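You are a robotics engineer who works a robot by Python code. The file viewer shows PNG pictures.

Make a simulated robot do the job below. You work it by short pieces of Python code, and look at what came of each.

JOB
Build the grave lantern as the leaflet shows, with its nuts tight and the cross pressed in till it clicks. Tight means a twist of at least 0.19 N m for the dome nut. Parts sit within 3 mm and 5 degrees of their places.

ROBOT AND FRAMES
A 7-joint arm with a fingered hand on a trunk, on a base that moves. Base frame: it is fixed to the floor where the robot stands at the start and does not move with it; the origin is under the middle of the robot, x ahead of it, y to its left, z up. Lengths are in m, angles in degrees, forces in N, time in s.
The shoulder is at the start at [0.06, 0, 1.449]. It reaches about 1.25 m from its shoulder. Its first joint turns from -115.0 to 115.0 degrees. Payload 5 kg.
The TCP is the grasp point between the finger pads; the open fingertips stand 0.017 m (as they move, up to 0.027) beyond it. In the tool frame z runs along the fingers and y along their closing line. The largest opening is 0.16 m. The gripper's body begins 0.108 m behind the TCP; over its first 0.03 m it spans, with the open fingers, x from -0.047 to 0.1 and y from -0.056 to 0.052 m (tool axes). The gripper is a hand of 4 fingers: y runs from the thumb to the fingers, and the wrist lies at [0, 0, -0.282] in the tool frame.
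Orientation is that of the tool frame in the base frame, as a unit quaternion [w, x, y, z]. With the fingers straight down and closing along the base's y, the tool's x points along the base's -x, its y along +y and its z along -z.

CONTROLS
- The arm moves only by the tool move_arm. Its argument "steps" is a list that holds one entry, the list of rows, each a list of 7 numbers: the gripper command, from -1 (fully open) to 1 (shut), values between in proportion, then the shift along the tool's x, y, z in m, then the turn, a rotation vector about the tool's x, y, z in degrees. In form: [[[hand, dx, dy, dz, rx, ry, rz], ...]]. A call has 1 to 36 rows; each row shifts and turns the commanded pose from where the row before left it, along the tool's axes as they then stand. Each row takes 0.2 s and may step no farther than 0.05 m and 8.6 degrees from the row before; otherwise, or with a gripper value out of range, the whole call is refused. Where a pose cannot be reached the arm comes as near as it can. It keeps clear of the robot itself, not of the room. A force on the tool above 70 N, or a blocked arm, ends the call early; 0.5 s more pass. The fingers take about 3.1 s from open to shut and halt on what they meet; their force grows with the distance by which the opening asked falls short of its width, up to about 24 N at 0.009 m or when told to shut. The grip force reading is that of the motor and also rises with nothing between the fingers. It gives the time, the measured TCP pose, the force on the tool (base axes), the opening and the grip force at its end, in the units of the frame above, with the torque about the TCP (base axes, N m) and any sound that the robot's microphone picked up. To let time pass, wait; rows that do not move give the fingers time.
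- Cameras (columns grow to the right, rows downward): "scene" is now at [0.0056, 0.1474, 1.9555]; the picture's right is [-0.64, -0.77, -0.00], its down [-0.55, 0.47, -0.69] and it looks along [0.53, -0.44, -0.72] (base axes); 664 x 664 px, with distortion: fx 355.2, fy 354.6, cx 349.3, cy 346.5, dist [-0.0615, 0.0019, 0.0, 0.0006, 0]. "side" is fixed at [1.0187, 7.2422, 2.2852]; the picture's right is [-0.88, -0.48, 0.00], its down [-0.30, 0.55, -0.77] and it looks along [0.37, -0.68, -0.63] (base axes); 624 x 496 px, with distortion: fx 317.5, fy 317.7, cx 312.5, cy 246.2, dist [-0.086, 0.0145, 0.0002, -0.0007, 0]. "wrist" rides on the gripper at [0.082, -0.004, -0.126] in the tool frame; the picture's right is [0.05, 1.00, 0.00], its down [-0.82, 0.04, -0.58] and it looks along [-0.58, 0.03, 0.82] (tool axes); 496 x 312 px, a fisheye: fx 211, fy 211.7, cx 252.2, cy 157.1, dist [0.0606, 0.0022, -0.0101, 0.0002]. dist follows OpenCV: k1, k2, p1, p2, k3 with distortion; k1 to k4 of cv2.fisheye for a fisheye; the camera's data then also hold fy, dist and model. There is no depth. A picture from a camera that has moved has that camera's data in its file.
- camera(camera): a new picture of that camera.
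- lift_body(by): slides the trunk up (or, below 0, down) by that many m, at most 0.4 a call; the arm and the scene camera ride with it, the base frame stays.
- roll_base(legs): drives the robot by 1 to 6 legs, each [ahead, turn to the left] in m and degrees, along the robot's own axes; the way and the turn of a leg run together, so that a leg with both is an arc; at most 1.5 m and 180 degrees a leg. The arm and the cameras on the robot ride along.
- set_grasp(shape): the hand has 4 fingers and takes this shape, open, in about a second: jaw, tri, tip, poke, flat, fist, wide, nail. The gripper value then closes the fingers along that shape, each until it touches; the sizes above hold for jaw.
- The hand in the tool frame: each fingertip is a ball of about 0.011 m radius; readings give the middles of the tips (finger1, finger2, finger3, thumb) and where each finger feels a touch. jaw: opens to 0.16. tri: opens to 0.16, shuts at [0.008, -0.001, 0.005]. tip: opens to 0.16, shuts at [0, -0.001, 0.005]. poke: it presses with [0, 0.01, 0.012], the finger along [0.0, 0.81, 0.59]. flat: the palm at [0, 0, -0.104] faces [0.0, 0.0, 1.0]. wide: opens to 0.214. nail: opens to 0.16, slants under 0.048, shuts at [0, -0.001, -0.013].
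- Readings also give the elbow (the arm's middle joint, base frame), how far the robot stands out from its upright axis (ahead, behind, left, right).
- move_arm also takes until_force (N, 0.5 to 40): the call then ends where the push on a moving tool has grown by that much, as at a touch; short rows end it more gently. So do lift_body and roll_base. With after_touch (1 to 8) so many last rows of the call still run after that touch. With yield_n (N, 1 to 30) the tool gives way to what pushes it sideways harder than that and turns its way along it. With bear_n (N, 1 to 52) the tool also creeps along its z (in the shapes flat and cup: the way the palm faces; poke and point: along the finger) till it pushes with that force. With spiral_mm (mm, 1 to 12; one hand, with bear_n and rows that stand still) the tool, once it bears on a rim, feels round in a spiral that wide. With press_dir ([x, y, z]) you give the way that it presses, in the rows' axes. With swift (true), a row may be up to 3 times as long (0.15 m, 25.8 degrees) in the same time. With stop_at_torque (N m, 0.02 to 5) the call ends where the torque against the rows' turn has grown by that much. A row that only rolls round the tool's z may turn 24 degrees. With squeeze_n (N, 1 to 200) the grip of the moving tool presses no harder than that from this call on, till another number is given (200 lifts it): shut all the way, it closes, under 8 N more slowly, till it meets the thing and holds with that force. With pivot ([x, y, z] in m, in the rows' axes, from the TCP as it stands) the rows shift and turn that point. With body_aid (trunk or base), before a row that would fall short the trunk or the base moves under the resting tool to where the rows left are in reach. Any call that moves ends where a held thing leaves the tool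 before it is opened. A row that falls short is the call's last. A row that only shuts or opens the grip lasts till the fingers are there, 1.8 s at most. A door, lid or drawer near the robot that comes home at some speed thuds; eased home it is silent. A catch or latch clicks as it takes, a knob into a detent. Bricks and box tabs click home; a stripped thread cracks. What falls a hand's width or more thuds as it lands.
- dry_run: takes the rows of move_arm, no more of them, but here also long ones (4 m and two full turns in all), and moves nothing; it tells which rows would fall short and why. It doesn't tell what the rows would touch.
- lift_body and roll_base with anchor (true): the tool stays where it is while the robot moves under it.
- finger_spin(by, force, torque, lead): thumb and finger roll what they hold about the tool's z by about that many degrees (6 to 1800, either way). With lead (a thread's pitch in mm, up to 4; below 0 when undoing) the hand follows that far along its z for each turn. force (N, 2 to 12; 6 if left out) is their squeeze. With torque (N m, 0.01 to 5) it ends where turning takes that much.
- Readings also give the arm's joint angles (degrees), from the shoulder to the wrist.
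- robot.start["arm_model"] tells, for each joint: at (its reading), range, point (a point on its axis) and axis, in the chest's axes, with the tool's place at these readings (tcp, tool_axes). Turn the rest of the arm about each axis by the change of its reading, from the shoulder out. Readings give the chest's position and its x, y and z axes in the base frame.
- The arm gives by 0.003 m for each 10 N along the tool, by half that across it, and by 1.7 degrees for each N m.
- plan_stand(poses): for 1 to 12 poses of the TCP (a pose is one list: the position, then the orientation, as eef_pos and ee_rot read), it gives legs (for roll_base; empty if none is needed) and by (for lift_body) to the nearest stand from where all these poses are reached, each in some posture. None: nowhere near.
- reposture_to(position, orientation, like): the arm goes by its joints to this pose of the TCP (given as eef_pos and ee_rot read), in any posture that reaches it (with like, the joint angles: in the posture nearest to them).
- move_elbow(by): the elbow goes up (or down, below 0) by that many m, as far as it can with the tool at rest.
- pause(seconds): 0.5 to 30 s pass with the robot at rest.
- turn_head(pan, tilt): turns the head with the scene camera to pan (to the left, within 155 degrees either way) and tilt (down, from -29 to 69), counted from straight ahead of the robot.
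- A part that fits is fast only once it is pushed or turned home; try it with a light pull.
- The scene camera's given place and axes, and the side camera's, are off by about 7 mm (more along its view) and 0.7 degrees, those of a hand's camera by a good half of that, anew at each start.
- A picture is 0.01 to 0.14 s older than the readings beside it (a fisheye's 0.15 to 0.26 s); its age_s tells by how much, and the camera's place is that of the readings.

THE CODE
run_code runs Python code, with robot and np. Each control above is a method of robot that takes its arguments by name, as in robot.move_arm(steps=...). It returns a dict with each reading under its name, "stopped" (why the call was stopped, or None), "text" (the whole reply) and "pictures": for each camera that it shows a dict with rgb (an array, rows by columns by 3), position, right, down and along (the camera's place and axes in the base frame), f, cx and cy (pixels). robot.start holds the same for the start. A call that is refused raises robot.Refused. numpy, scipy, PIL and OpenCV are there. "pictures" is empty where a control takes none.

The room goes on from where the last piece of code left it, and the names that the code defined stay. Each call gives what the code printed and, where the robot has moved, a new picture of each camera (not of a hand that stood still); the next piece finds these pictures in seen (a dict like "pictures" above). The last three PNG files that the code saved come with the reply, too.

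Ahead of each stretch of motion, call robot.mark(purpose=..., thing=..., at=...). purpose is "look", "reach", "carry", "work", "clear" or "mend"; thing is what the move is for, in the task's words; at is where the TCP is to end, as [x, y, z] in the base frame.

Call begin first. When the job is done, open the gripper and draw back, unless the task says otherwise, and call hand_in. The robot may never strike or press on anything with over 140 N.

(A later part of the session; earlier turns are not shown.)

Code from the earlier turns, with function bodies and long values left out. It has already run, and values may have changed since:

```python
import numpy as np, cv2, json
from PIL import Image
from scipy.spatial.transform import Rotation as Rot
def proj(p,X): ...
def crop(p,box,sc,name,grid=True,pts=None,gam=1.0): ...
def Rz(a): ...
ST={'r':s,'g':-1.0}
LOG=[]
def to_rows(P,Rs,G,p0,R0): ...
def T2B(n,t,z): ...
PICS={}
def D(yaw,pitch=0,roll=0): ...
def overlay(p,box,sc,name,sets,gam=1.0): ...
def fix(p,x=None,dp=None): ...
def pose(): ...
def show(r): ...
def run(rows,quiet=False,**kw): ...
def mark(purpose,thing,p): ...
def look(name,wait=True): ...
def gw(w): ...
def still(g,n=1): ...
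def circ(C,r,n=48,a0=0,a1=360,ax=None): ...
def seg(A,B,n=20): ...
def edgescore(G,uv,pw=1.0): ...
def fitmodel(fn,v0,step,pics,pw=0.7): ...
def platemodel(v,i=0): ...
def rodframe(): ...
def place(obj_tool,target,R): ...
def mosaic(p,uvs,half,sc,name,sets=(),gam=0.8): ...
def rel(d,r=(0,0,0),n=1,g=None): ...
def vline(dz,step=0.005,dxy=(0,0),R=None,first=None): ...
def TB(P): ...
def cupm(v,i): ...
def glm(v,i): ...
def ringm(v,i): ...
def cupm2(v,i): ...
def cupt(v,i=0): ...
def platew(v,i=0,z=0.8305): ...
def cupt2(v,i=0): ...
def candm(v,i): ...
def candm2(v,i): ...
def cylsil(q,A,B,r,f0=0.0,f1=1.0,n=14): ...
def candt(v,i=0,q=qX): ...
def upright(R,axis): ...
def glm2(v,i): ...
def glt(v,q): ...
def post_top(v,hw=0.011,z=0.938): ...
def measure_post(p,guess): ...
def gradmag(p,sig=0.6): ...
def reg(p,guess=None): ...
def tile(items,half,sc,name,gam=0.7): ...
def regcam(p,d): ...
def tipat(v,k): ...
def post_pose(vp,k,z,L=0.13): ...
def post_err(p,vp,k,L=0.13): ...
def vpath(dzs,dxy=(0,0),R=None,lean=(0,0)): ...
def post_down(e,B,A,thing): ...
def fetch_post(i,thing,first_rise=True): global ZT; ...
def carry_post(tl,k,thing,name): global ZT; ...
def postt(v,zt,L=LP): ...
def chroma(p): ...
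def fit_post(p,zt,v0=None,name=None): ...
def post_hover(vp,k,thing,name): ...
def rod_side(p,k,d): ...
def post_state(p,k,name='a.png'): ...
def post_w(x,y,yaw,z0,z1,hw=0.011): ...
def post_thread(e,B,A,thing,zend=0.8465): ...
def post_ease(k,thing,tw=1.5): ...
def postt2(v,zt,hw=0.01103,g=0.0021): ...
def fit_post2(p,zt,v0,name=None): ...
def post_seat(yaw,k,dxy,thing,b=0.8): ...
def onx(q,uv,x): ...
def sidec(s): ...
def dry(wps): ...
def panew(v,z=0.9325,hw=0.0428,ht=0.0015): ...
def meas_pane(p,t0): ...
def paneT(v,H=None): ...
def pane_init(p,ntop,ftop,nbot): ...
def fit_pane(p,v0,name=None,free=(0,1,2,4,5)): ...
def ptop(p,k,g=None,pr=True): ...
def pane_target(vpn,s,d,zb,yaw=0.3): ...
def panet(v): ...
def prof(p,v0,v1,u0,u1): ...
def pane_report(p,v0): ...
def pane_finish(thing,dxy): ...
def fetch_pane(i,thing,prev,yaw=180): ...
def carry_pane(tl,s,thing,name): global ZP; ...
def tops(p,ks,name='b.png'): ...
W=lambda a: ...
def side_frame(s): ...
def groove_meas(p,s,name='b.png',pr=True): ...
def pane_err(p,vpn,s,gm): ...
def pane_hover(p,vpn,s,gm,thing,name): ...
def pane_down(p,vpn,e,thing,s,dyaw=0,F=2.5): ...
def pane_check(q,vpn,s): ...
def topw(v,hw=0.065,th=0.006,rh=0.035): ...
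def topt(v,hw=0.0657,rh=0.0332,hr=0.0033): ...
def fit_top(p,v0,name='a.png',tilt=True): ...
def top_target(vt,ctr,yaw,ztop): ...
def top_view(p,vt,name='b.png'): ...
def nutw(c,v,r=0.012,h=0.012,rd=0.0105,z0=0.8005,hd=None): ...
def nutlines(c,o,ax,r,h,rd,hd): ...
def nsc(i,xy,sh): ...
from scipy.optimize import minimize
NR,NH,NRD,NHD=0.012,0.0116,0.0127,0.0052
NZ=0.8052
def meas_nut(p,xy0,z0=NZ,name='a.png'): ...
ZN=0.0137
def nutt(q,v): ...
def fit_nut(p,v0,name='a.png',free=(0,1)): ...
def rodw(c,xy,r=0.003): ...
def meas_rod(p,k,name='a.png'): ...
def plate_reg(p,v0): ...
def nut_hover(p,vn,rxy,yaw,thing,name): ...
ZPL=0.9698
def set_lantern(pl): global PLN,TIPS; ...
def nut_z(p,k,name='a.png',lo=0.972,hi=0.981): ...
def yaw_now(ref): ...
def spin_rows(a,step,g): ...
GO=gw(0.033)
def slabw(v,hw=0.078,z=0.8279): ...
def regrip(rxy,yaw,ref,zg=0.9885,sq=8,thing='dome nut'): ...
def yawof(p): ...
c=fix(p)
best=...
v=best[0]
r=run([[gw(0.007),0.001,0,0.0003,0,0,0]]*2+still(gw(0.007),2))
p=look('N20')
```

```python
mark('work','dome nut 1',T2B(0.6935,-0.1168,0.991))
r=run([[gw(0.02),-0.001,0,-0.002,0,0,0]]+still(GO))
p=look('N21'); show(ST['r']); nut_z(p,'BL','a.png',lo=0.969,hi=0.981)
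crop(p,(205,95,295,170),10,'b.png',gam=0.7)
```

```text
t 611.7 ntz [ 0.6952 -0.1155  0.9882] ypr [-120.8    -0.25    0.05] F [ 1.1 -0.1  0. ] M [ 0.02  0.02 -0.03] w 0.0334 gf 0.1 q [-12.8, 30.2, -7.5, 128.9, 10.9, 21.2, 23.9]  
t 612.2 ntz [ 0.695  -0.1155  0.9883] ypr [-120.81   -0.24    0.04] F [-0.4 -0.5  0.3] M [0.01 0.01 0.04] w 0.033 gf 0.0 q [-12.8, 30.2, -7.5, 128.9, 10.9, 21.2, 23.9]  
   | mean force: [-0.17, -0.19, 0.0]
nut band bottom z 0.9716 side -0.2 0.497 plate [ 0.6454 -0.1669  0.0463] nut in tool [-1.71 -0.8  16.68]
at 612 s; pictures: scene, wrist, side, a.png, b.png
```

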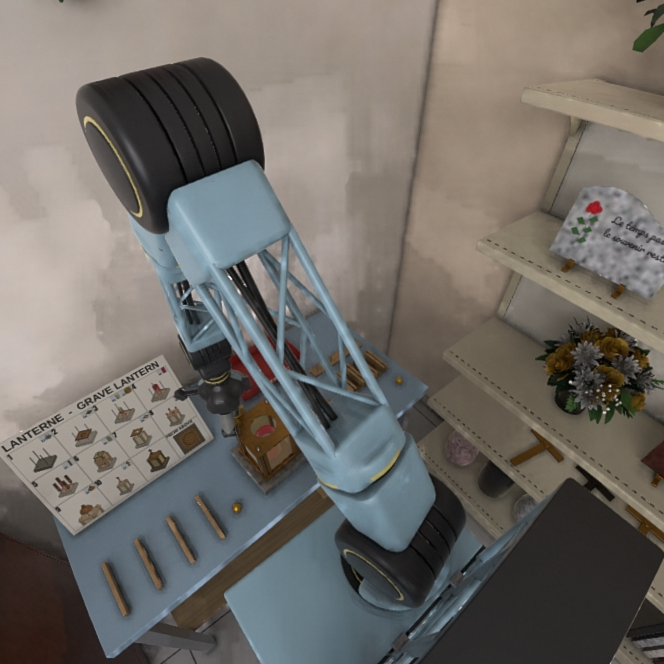

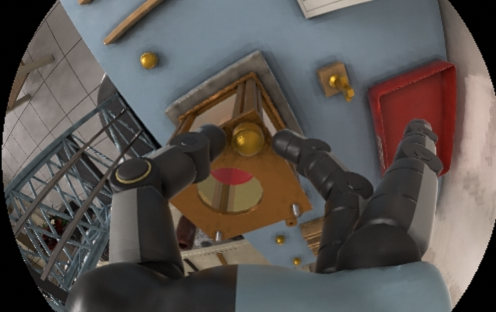

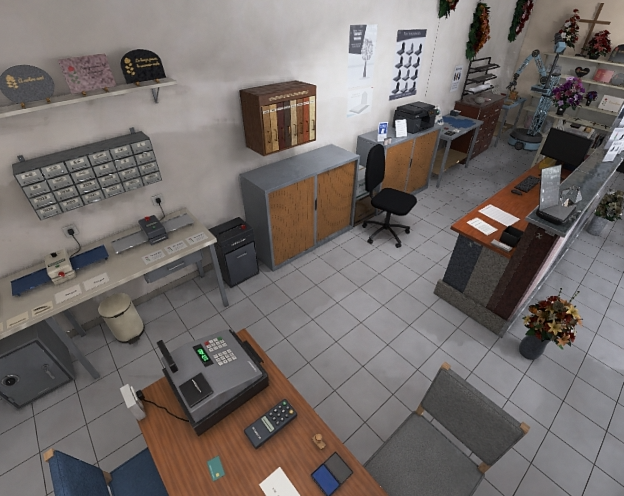

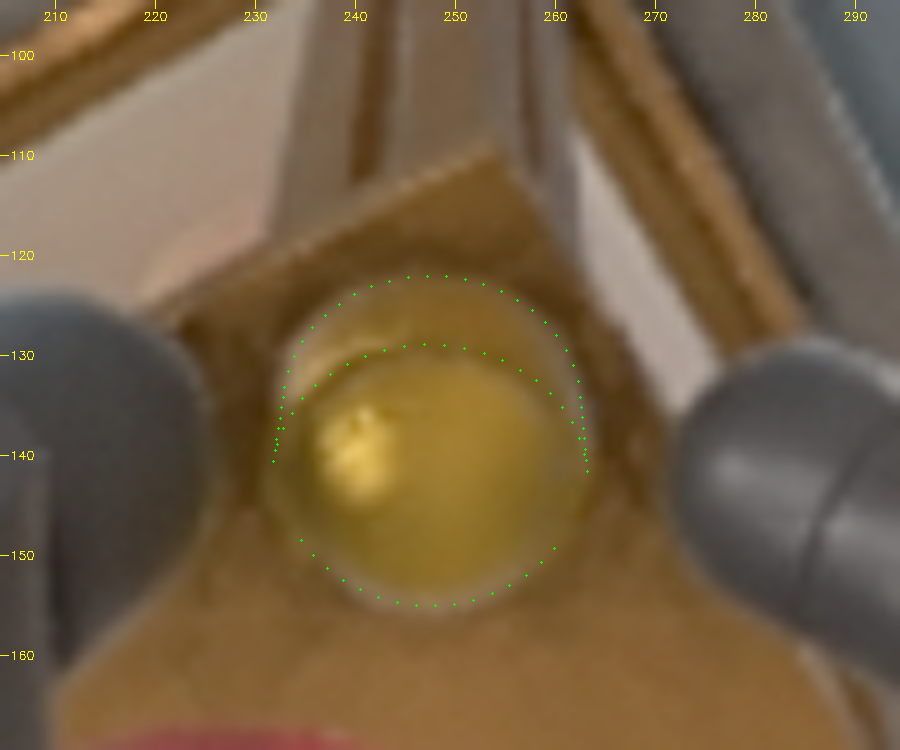

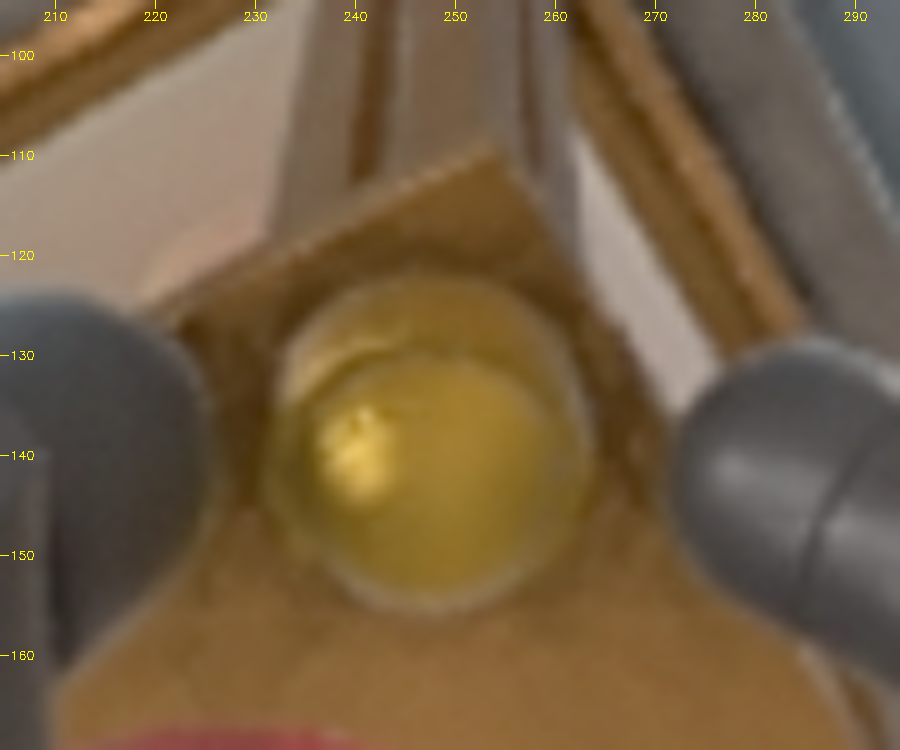

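```python
set_lantern(np.array([0.6455,-0.1673,0.046]))
print(NR,NH,NRD,NHD,NZ,ZN)
def nut3(names,x0,full=False):
    cs=[fix(PICS[k]) for k in names]; Gs=[(gradmag(chroma(c)),gradmag(c)) for c in cs]
    def sc_(u):
        s=0
        for c,(G2,G) in zip(cs,Gs):
            L=nutw(c,u[:2],NR,NH,NRD,z0=u[2],hd=NHD); s+=np.mean([edgescore(G2,proj(c,l),0.7)+edgescore(G,proj(c,l),0.7) for l in (L[0][4:-4],L[4])])
        return s/len(cs)
    best=None
    for z in (-0.003,-0.0015,0,0.0015,0.003):
        u0=np.array(x0)+[0,0,z]
        so=minimize(lambda u:-sc_(u0+u*0.0005),[0,0,0],method='Nelder-Mead',options=dict(initial_simplex=np.vstack([np.zeros(3),np.eye(3)]),xatol=.02))
        if best is None or so.fun<best[0]: best=(so.fun,u0+so.x*0.0005)
    return best[1],-best[0]
def plate3(names):
    cs=[fix(PICS[k]) for k in names]
    return fitmodel(lambda v,i:topw([v[0],v[1],v[2],v[3]],hw=0.0657,rh=0.0332)[:5],[*PLN,ZPL],[.0007,.0007,.005,.0007],[chroma(c) for c in cs])
for pr in [('N9','N10'),('N12','N13'),('N13','N14'),('N15','N16'),('N18','N21'),('N16','N21'),('N15','N18')]:
    u,s=nut3(pr,[0.6933,-0.1164,0.974]); v,s2=plate3(pr); print(pr,u.round(4),round(s,3),'plate',v.round(4),'gap',round((u[2]-v[3])*1e3,2))
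```

```text
0.012 0.0116 0.0127 0.0052 0.8052 0.0137
('N9', 'N10') [ 0.6933 -0.1161  0.9765] 0.664 plate [ 0.6457 -0.1671  0.0435  0.9702] gap 6.31
('N12', 'N13') [ 0.6933 -0.1161  0.9754] 0.626 plate [ 0.6459 -0.1674  0.0467  0.9704] gap 5.06
('N13', 'N14') [ 0.6933 -0.1159  0.9752] 0.629 plate [ 0.6459 -0.1674  0.0466  0.9705] gap 4.76
('N15', 'N16') [ 0.6934 -0.1159  0.975 ] 0.582 plate [ 0.6458 -0.1671  0.0472  0.97  ] gap 5.06
('N18', 'N21') [ 0.694  -0.1157  0.9733] 0.598 plate [ 0.6455 -0.1674  0.0485  0.97  ] gap 3.31
('N16', 'N21') [ 0.6941 -0.1155  0.9737] 0.611 plate [ 0.6457 -0.167   0.048   0.9697] gap 4.01
('N15', 'N18') [ 0.6932 -0.1159  0.9747] 0.566 plate [ 0.6455 -0.1675  0.0461  0.9702] gap 4.52
at 612 s; pictures: none, as the robot has not moved
```

```python
rxy=np.array([0.6937,-0.1158]); yaw=385
p0,R0=pose(); y0=yaw_now(240); mark('work','dome nut 1',T2B(*rxy,0.989))
d=R0.T@(T2B(*rxy,0.9905)-p0); tilt=np.degrees(Rot.from_matrix(R0.T@D(y0)).as_rotvec())
run([[GO,*map(float,d),float(tilt[0]),float(tilt[1]),0]]+spin_rows(-(yaw-y0),18,GO))
p=look('N22'); show(ST['r']); nut_z(p,'BL','a.png',lo=0.969,hi=0.981)
for pr in [('N21','N22')]:
    u,s=nut3(pr,[0.6933,-0.1164,0.974]); v,s2=plate3(pr); print(pr,u.round(4),round(s,3),'plate',v.round(4),'gap',round((u[2]-v[3])*1e3,2))
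crop(p,(205,95,295,170),10,'b.png',gam=0.7)
```

```text
t 614.9 ntz [ 0.6934 -0.1161  0.9909] ypr [25.21 -0.13 -0.07] F [-0.2  0.6  0.1] M [ 0.01 -0.01  0.  ] w 0.033 gf 0.1 q [17.5, 32.8, 27.7, 129.0, -35.8, 25.8, -79.0]  
t 615.4 ntz [ 0.6927 -0.116   0.9916] ypr [25.21 -0.23 -0.09] F [-0.3  0.  -0.3] M [ 0.03 -0.    0.  ] w 0.033 gf 0.1 q [17.4, 32.8, 27.7, 129.1, -35.8, 25.7, -78.8]  
   | mean force: [0.07, 0.25, 0.17]
nut band bottom z 0.9767 side -0.45 0.829 plate [ 0.6456 -0.1659  0.0406] nut in tool [-0.59  1.21 14.87]
('N21', 'N22') [ 0.6937 -0.1145  0.9754] 0.653 plate [ 0.6456 -0.1659  0.0428  0.9707] gap 4.61
at 615 s; pictures: scene, wrist, side, a.png, b.png
```

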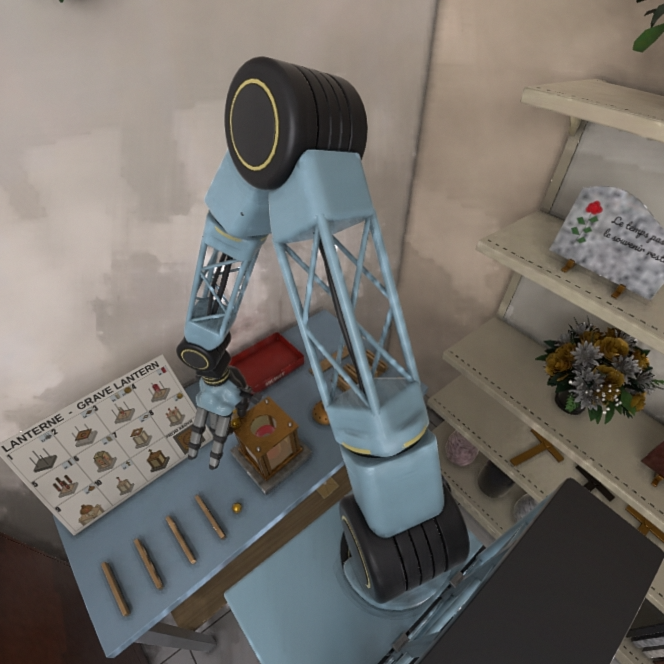

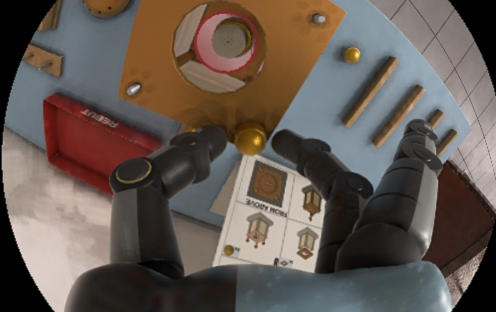

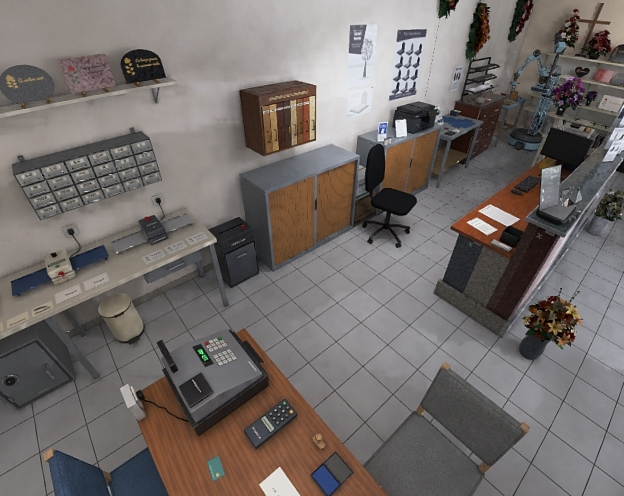

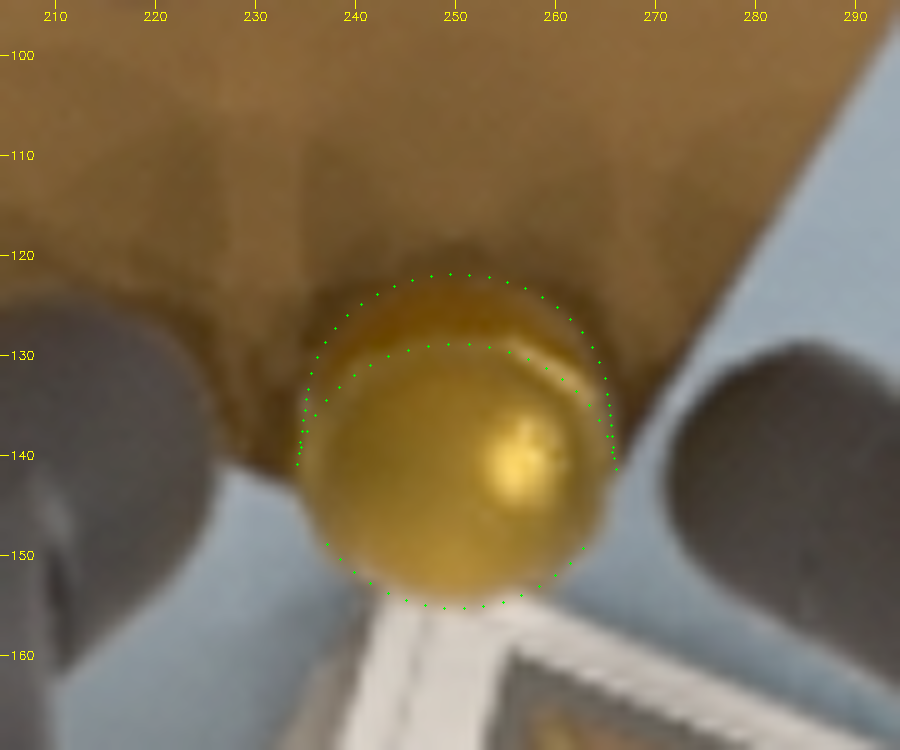

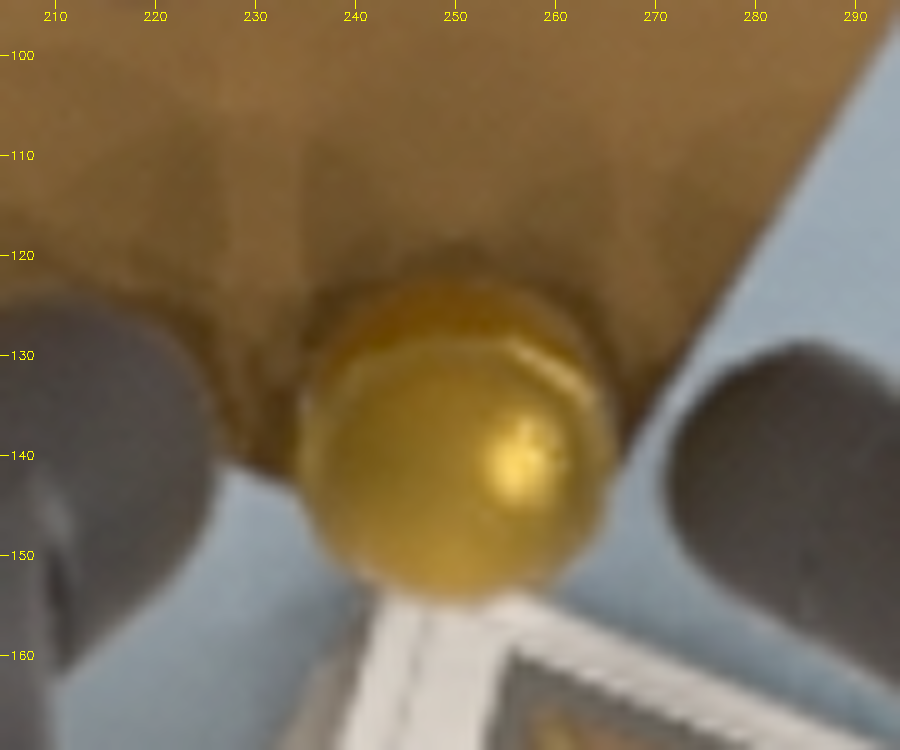

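```python
set_lantern(np.array([0.6456,-0.1661,0.0428]))
rxy=np.array([0.6937,-0.1146]); Rt=D(385.2)
p0,R0=pose(); run(to_rows([(p0+T2B(*rxy,0.9887))/2,T2B(*rxy,0.9887)],[Rt,Rt],[GO,gw(0.029)],p0,R0))
p0,R0=pose(); run(to_rows([T2B(*rxy,0.9884)],[Rt],[gw(0.029)],p0,R0)+still(gw(0.003)),squeeze_n=23)
p=look('N23'); show(ST['r']); print(ST['r']['fingertips']); nut_z(p,'BL','a.png',lo=0.969,hi=0.981)
```

```text
t 616.2 ntz [ 0.6942 -0.1148  0.9884] ypr [25.16  0.11  0.03] F [-0.2  0.6  0.7] M [0.03 0.04 0.  ] w 0.0288 gf 0.0 q [17.4, 33.0, 27.5, 129.1, -36.0, 25.0, -78.7]  
t 617.9 ntz [ 0.6951 -0.1147  0.9867] ypr [25.06  0.27  0.1 ] F [2.3 1.6 1.6] M [-0.03 -0.01 -0.06] w 0.0184 gf 23.1 q [17.2, 33.1, 27.4, 129.1, -36.0, 24.9, -78.5]  
   | touch: [-, [0.0003, 0.0117, 0.0051], -, [0.0007, -0.0131, 0.004]]
t 618.4 ntz [ 0.6948 -0.1146  0.987 ] ypr [25.07  0.28  0.1 ] F [1.7 1.8 0.3] M [-0.02 -0.06 -0.05] w 0.0181 gf 23.2 q [17.2, 33.1, 27.4, 129.1, -36.0, 24.9, -78.5]  
   | mean force: [2.49, 1.14, 1.44]
   | touch: [-, [0.0006, 0.0119, 0.0049], -, [-0.0001, -0.0131, 0.0048]]
[[0.0294, 0.099, 0.0025], [0.0001, 0.0158, 0.0046], [-0.03, 0.0996, 0.0035], [-0.0001, -0.0193, 0.003]]
nut band bottom z 0.9748 side -0.49 0.633 plate [ 0.6454 -0.1665  0.0449] nut in tool [ 2.27  0.1  12.19]
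at 618 s; pictures: scene, wrist, side, a.png
```

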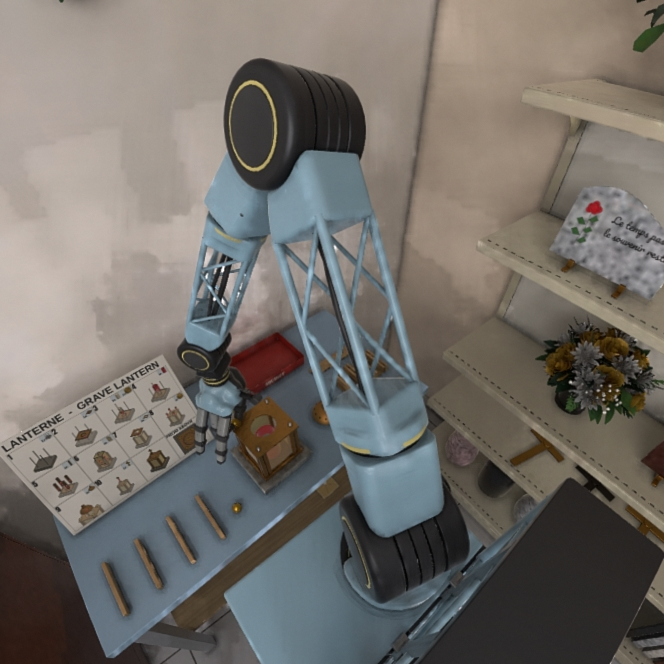

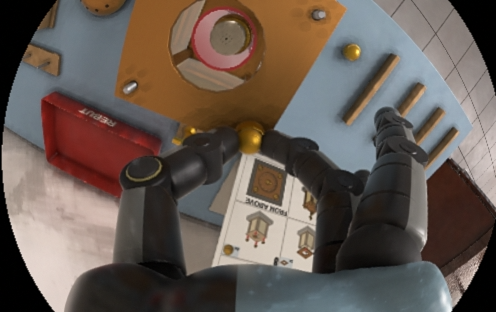

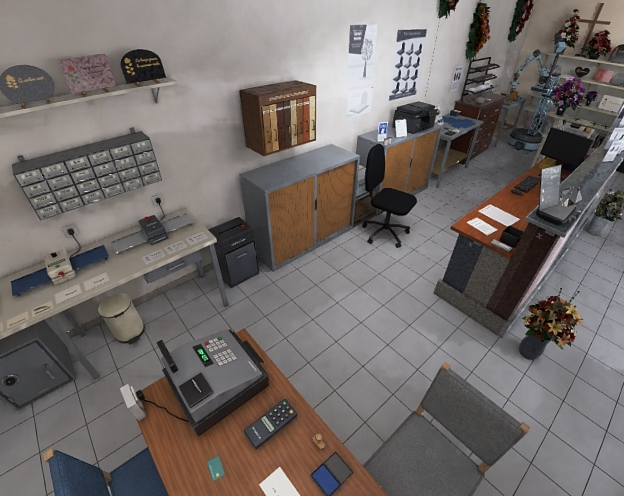

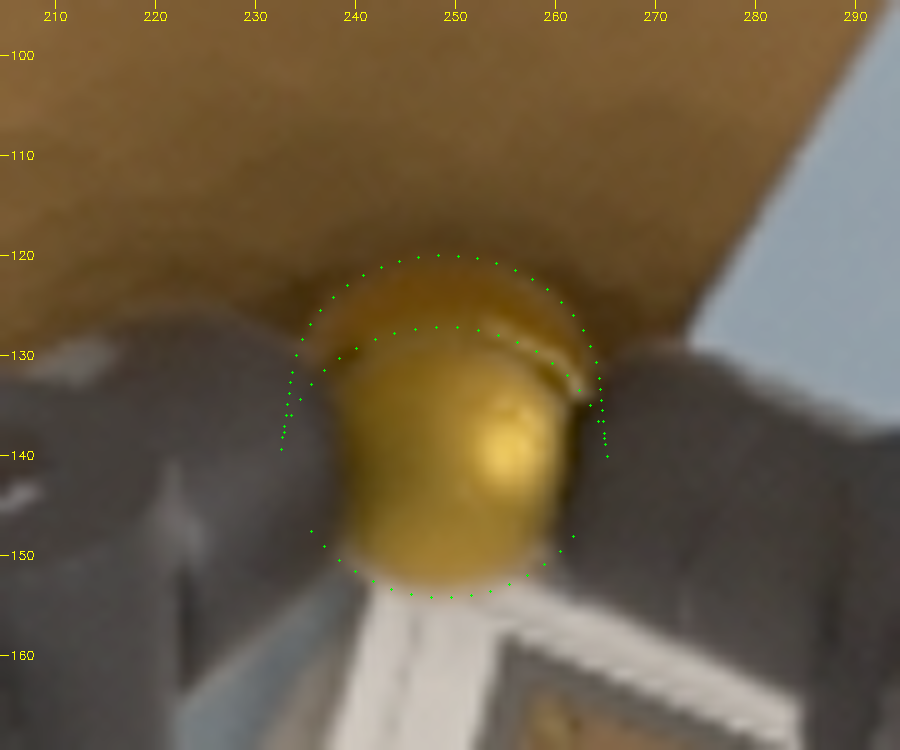

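```python
g=gw(0.003)
r=run([[g,0.0004,0,0,0,0,1.5],[g,0.0004,0,0,0,0,2.5]]+[[g,0,0,0,0,0,2.5]]*10,stop_at_torque=0.27)
print(r['fingertips'])
p=look('N24'); show(ST['r']); nut_z(p,'BL',None,lo=0.969,hi=0.981); crop(p,(205,95,295,170),10,'b.png',gam=0.7); crop(PICS['N23'],(205,95,295,170),10,'a.png',gam=0.7)
```

```text
t 621.1 ntz [ 0.6935 -0.1143  0.9904] ypr [-3.73  0.08  0.26] F [-0.8  0.4  9.4] M [0.  0.  0.1] w 0.0173 gf 5.5 q [11.7, 31.4, 20.9, 129.1, -27.1, 23.4, -57.8]  
   | touch: [-, [-0.0013, 0.0109, 0.0082], -, [0.0011, -0.0121, 0.0084]]
[[0.0302, 0.1148, -0.0067], [-0.0001, 0.0144, 0.0043], [-0.0292, 0.1137, -0.0068], [-0.0001, -0.0193, 0.003]]
t 621.6 ntz [ 0.6926 -0.1144  0.9905] ypr [-3.81  0.07  0.23] F [-0.5 -0.5  8.8] M [-0.02  0.    0.12] w 0.0173 gf 5.1 q [11.6, 31.3, 20.8, 129.2, -27.1, 23.4, -57.7]  
   | mean force: [0.02, 0.57, 8.61]
   | touch: [-, [-0.0012, 0.0109, 0.0079], -, [0.0011, -0.0137, 0.0078]]
nut band bottom z 0.9747 side 0.17 0.726 plate [ 0.6454 -0.1666  0.0411] nut in tool [ 0.01 -0.62 15.77]
at 622 s; pictures: scene, wrist, side, b.png, a.png
```

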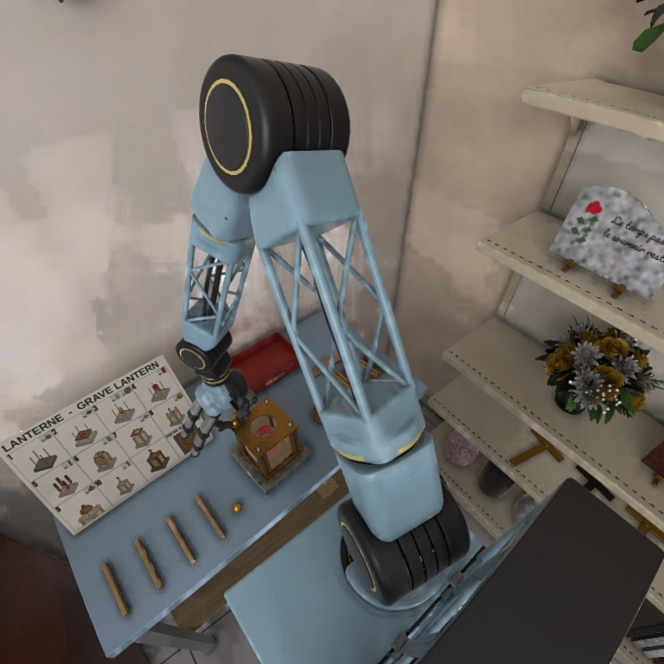

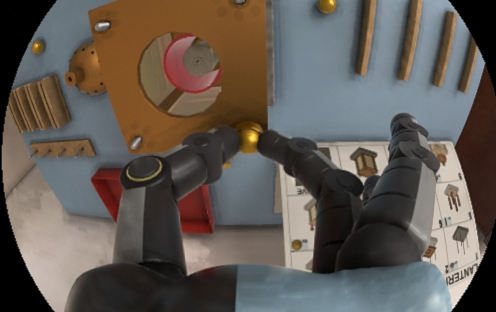

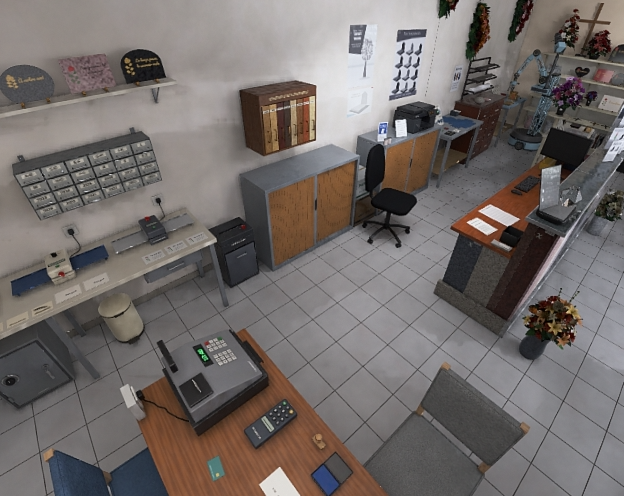

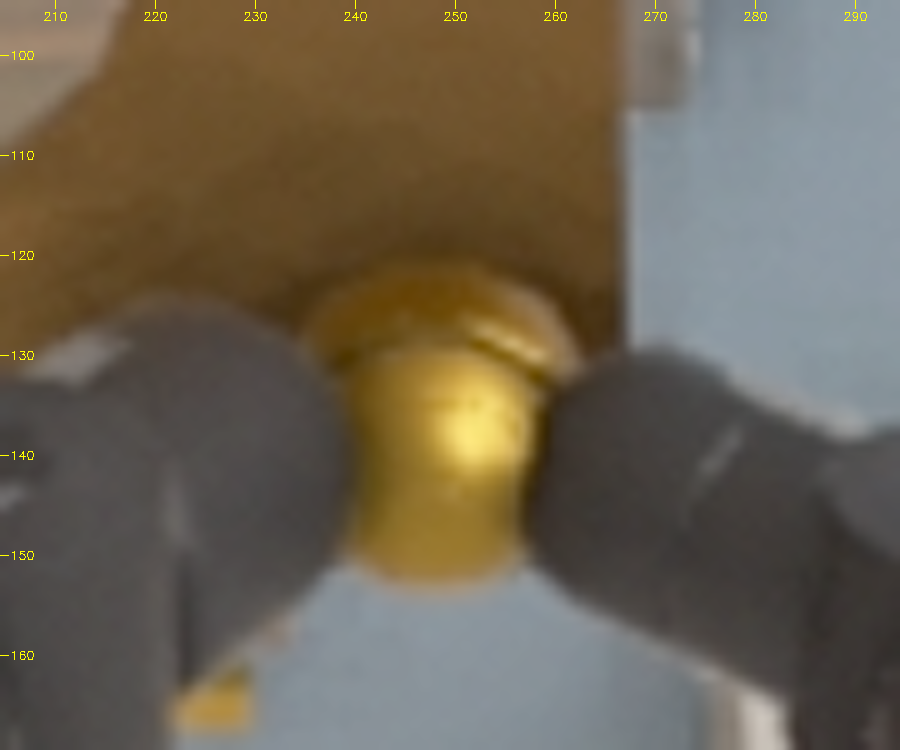

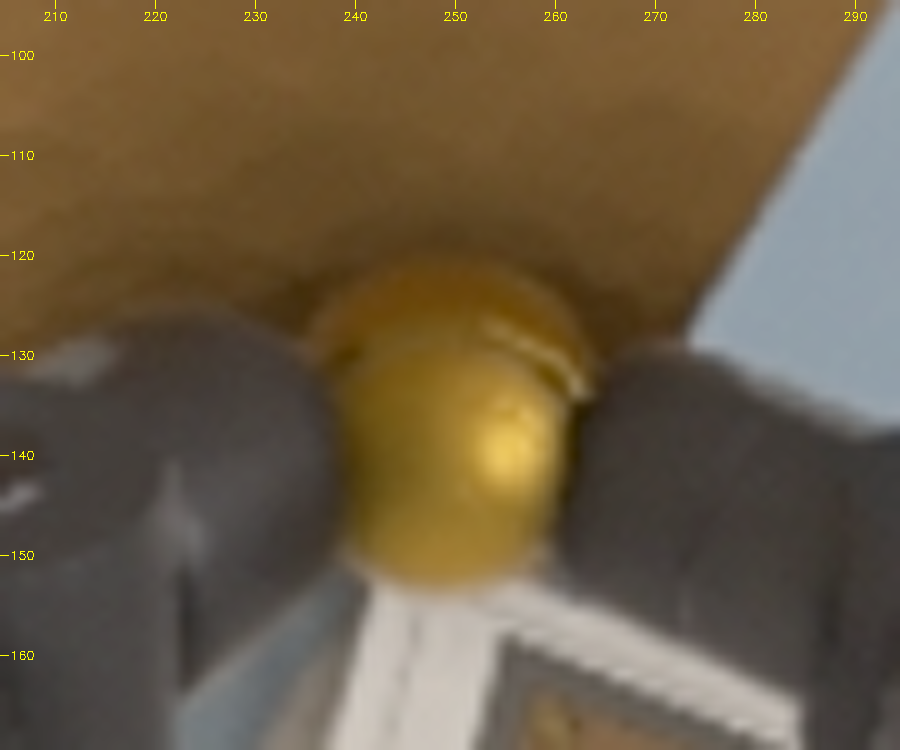

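```python
for r in LOG:
    for l in r['text'].split('\n'):
        if any(w in l.lower() for w in('sound','crack','click','thud','heard')): print(r['time_s'],l)
def nutview(k,z0=None,S=14,R=0.016):
    p=PICS[k]; c=fix(p); u,s=nut3([k],[0.6935,-0.1157,0.9747]) if False else (None,None)
    G2=gradmag(chroma(c)); G=gradmag(c); z0=0.9747 if z0 is None else z0
    def sc_(xy):
        L=nutw(c,xy,NR,NH,NRD,z0=z0,hd=NHD); return np.mean([edgescore(G2,proj(c,l),0.7)+edgescore(G,proj(c,l),0.7) for l in (L[0][4:-4],L[4])])
    x0=np.array(max((np.array([0.6935+a,-0.1157+b]) for a in np.arange(-.002,.0031,.0005) for b in np.arange(-.002,.0031,.0005)),key=sc_))
    so=minimize(lambda u:-sc_(x0+u*0.0003),[0,0],method='Nelder-Mead',options=dict(initial_simplex=[[0,0],[1,0],[0,1]],xatol=.02)); xy=x0+so.x*0.0003
    n=int(2*R*1000*S); g=np.linspace(-R,R,n); X,Y=np.meshgrid(g,g)
    ex=p['tR'][:,0].copy(); ey=p['tR'][:,1].copy(); ex[2]=0; ey[2]=0
    P=T2B(*xy,z0+NH)[None]+(-Y.reshape(-1,1))*ex+X.reshape(-1,1)*ey
    uv=proj(c,P).astype(np.float32).reshape(n,n,2)
    a=cv2.remap(p['rgb'],uv[...,0],uv[...,1],cv2.INTER_LANCZOS4).astype(float)
    gch=a[...,1]; b=cv2.GaussianBlur(gch,(0,0),S*1.5); e=np.clip(128+(gch-b)/(b+20)*500,0,255).astype(np.uint8)
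    e=np.dstack([e]*3).copy(); cv2.putText(e,'%s %.0f'%(k,yawof(p)),(5,20),0,.7,(255,255,0),2)
    for an in range(-90,91,30): cv2.circle(e,(int(n/2+14.5*S*np.sin(np.radians(an))),int(n/2-14.5*S*np.cos(np.radians(an)))),2,(255,0,0),-1)
    return e[:int(n*0.62)],xy
ks=['N7','N9','N12','N13','N14','N15','N16','N17','N18','N19','N21','N22','N23','N24','N20']
ims=[]
for k in ks:
    e,xy=nutview(k); ims.append(e); print(k,xy.round(4))
Image.fromarray(np.vstack([np.hstack(ims[i:i+3]) for i in range(0,15,3)])).save('a.png')
```

```text
N7 [ 0.6924 -0.116 ]
N9 [ 0.694  -0.1151]
N12 [ 0.6931 -0.1165]
N13 [ 0.6936 -0.1157]
N14 [ 0.6933 -0.1166]
N15 [ 0.6931 -0.116 ]
N16 [ 0.6937 -0.1159]
N17 [ 0.6929 -0.1156]
N18 [ 0.6932 -0.1158]
N19 [ 0.694 -0.115]
N21 [ 0.6936 -0.115 ]
N22 [ 0.6938 -0.114 ]
N23 [ 0.6929 -0.1154]
N24 [ 0.6926 -0.115 ]
N20 [ 0.6942 -0.1149]
at 622 s; pictures: a.png
```

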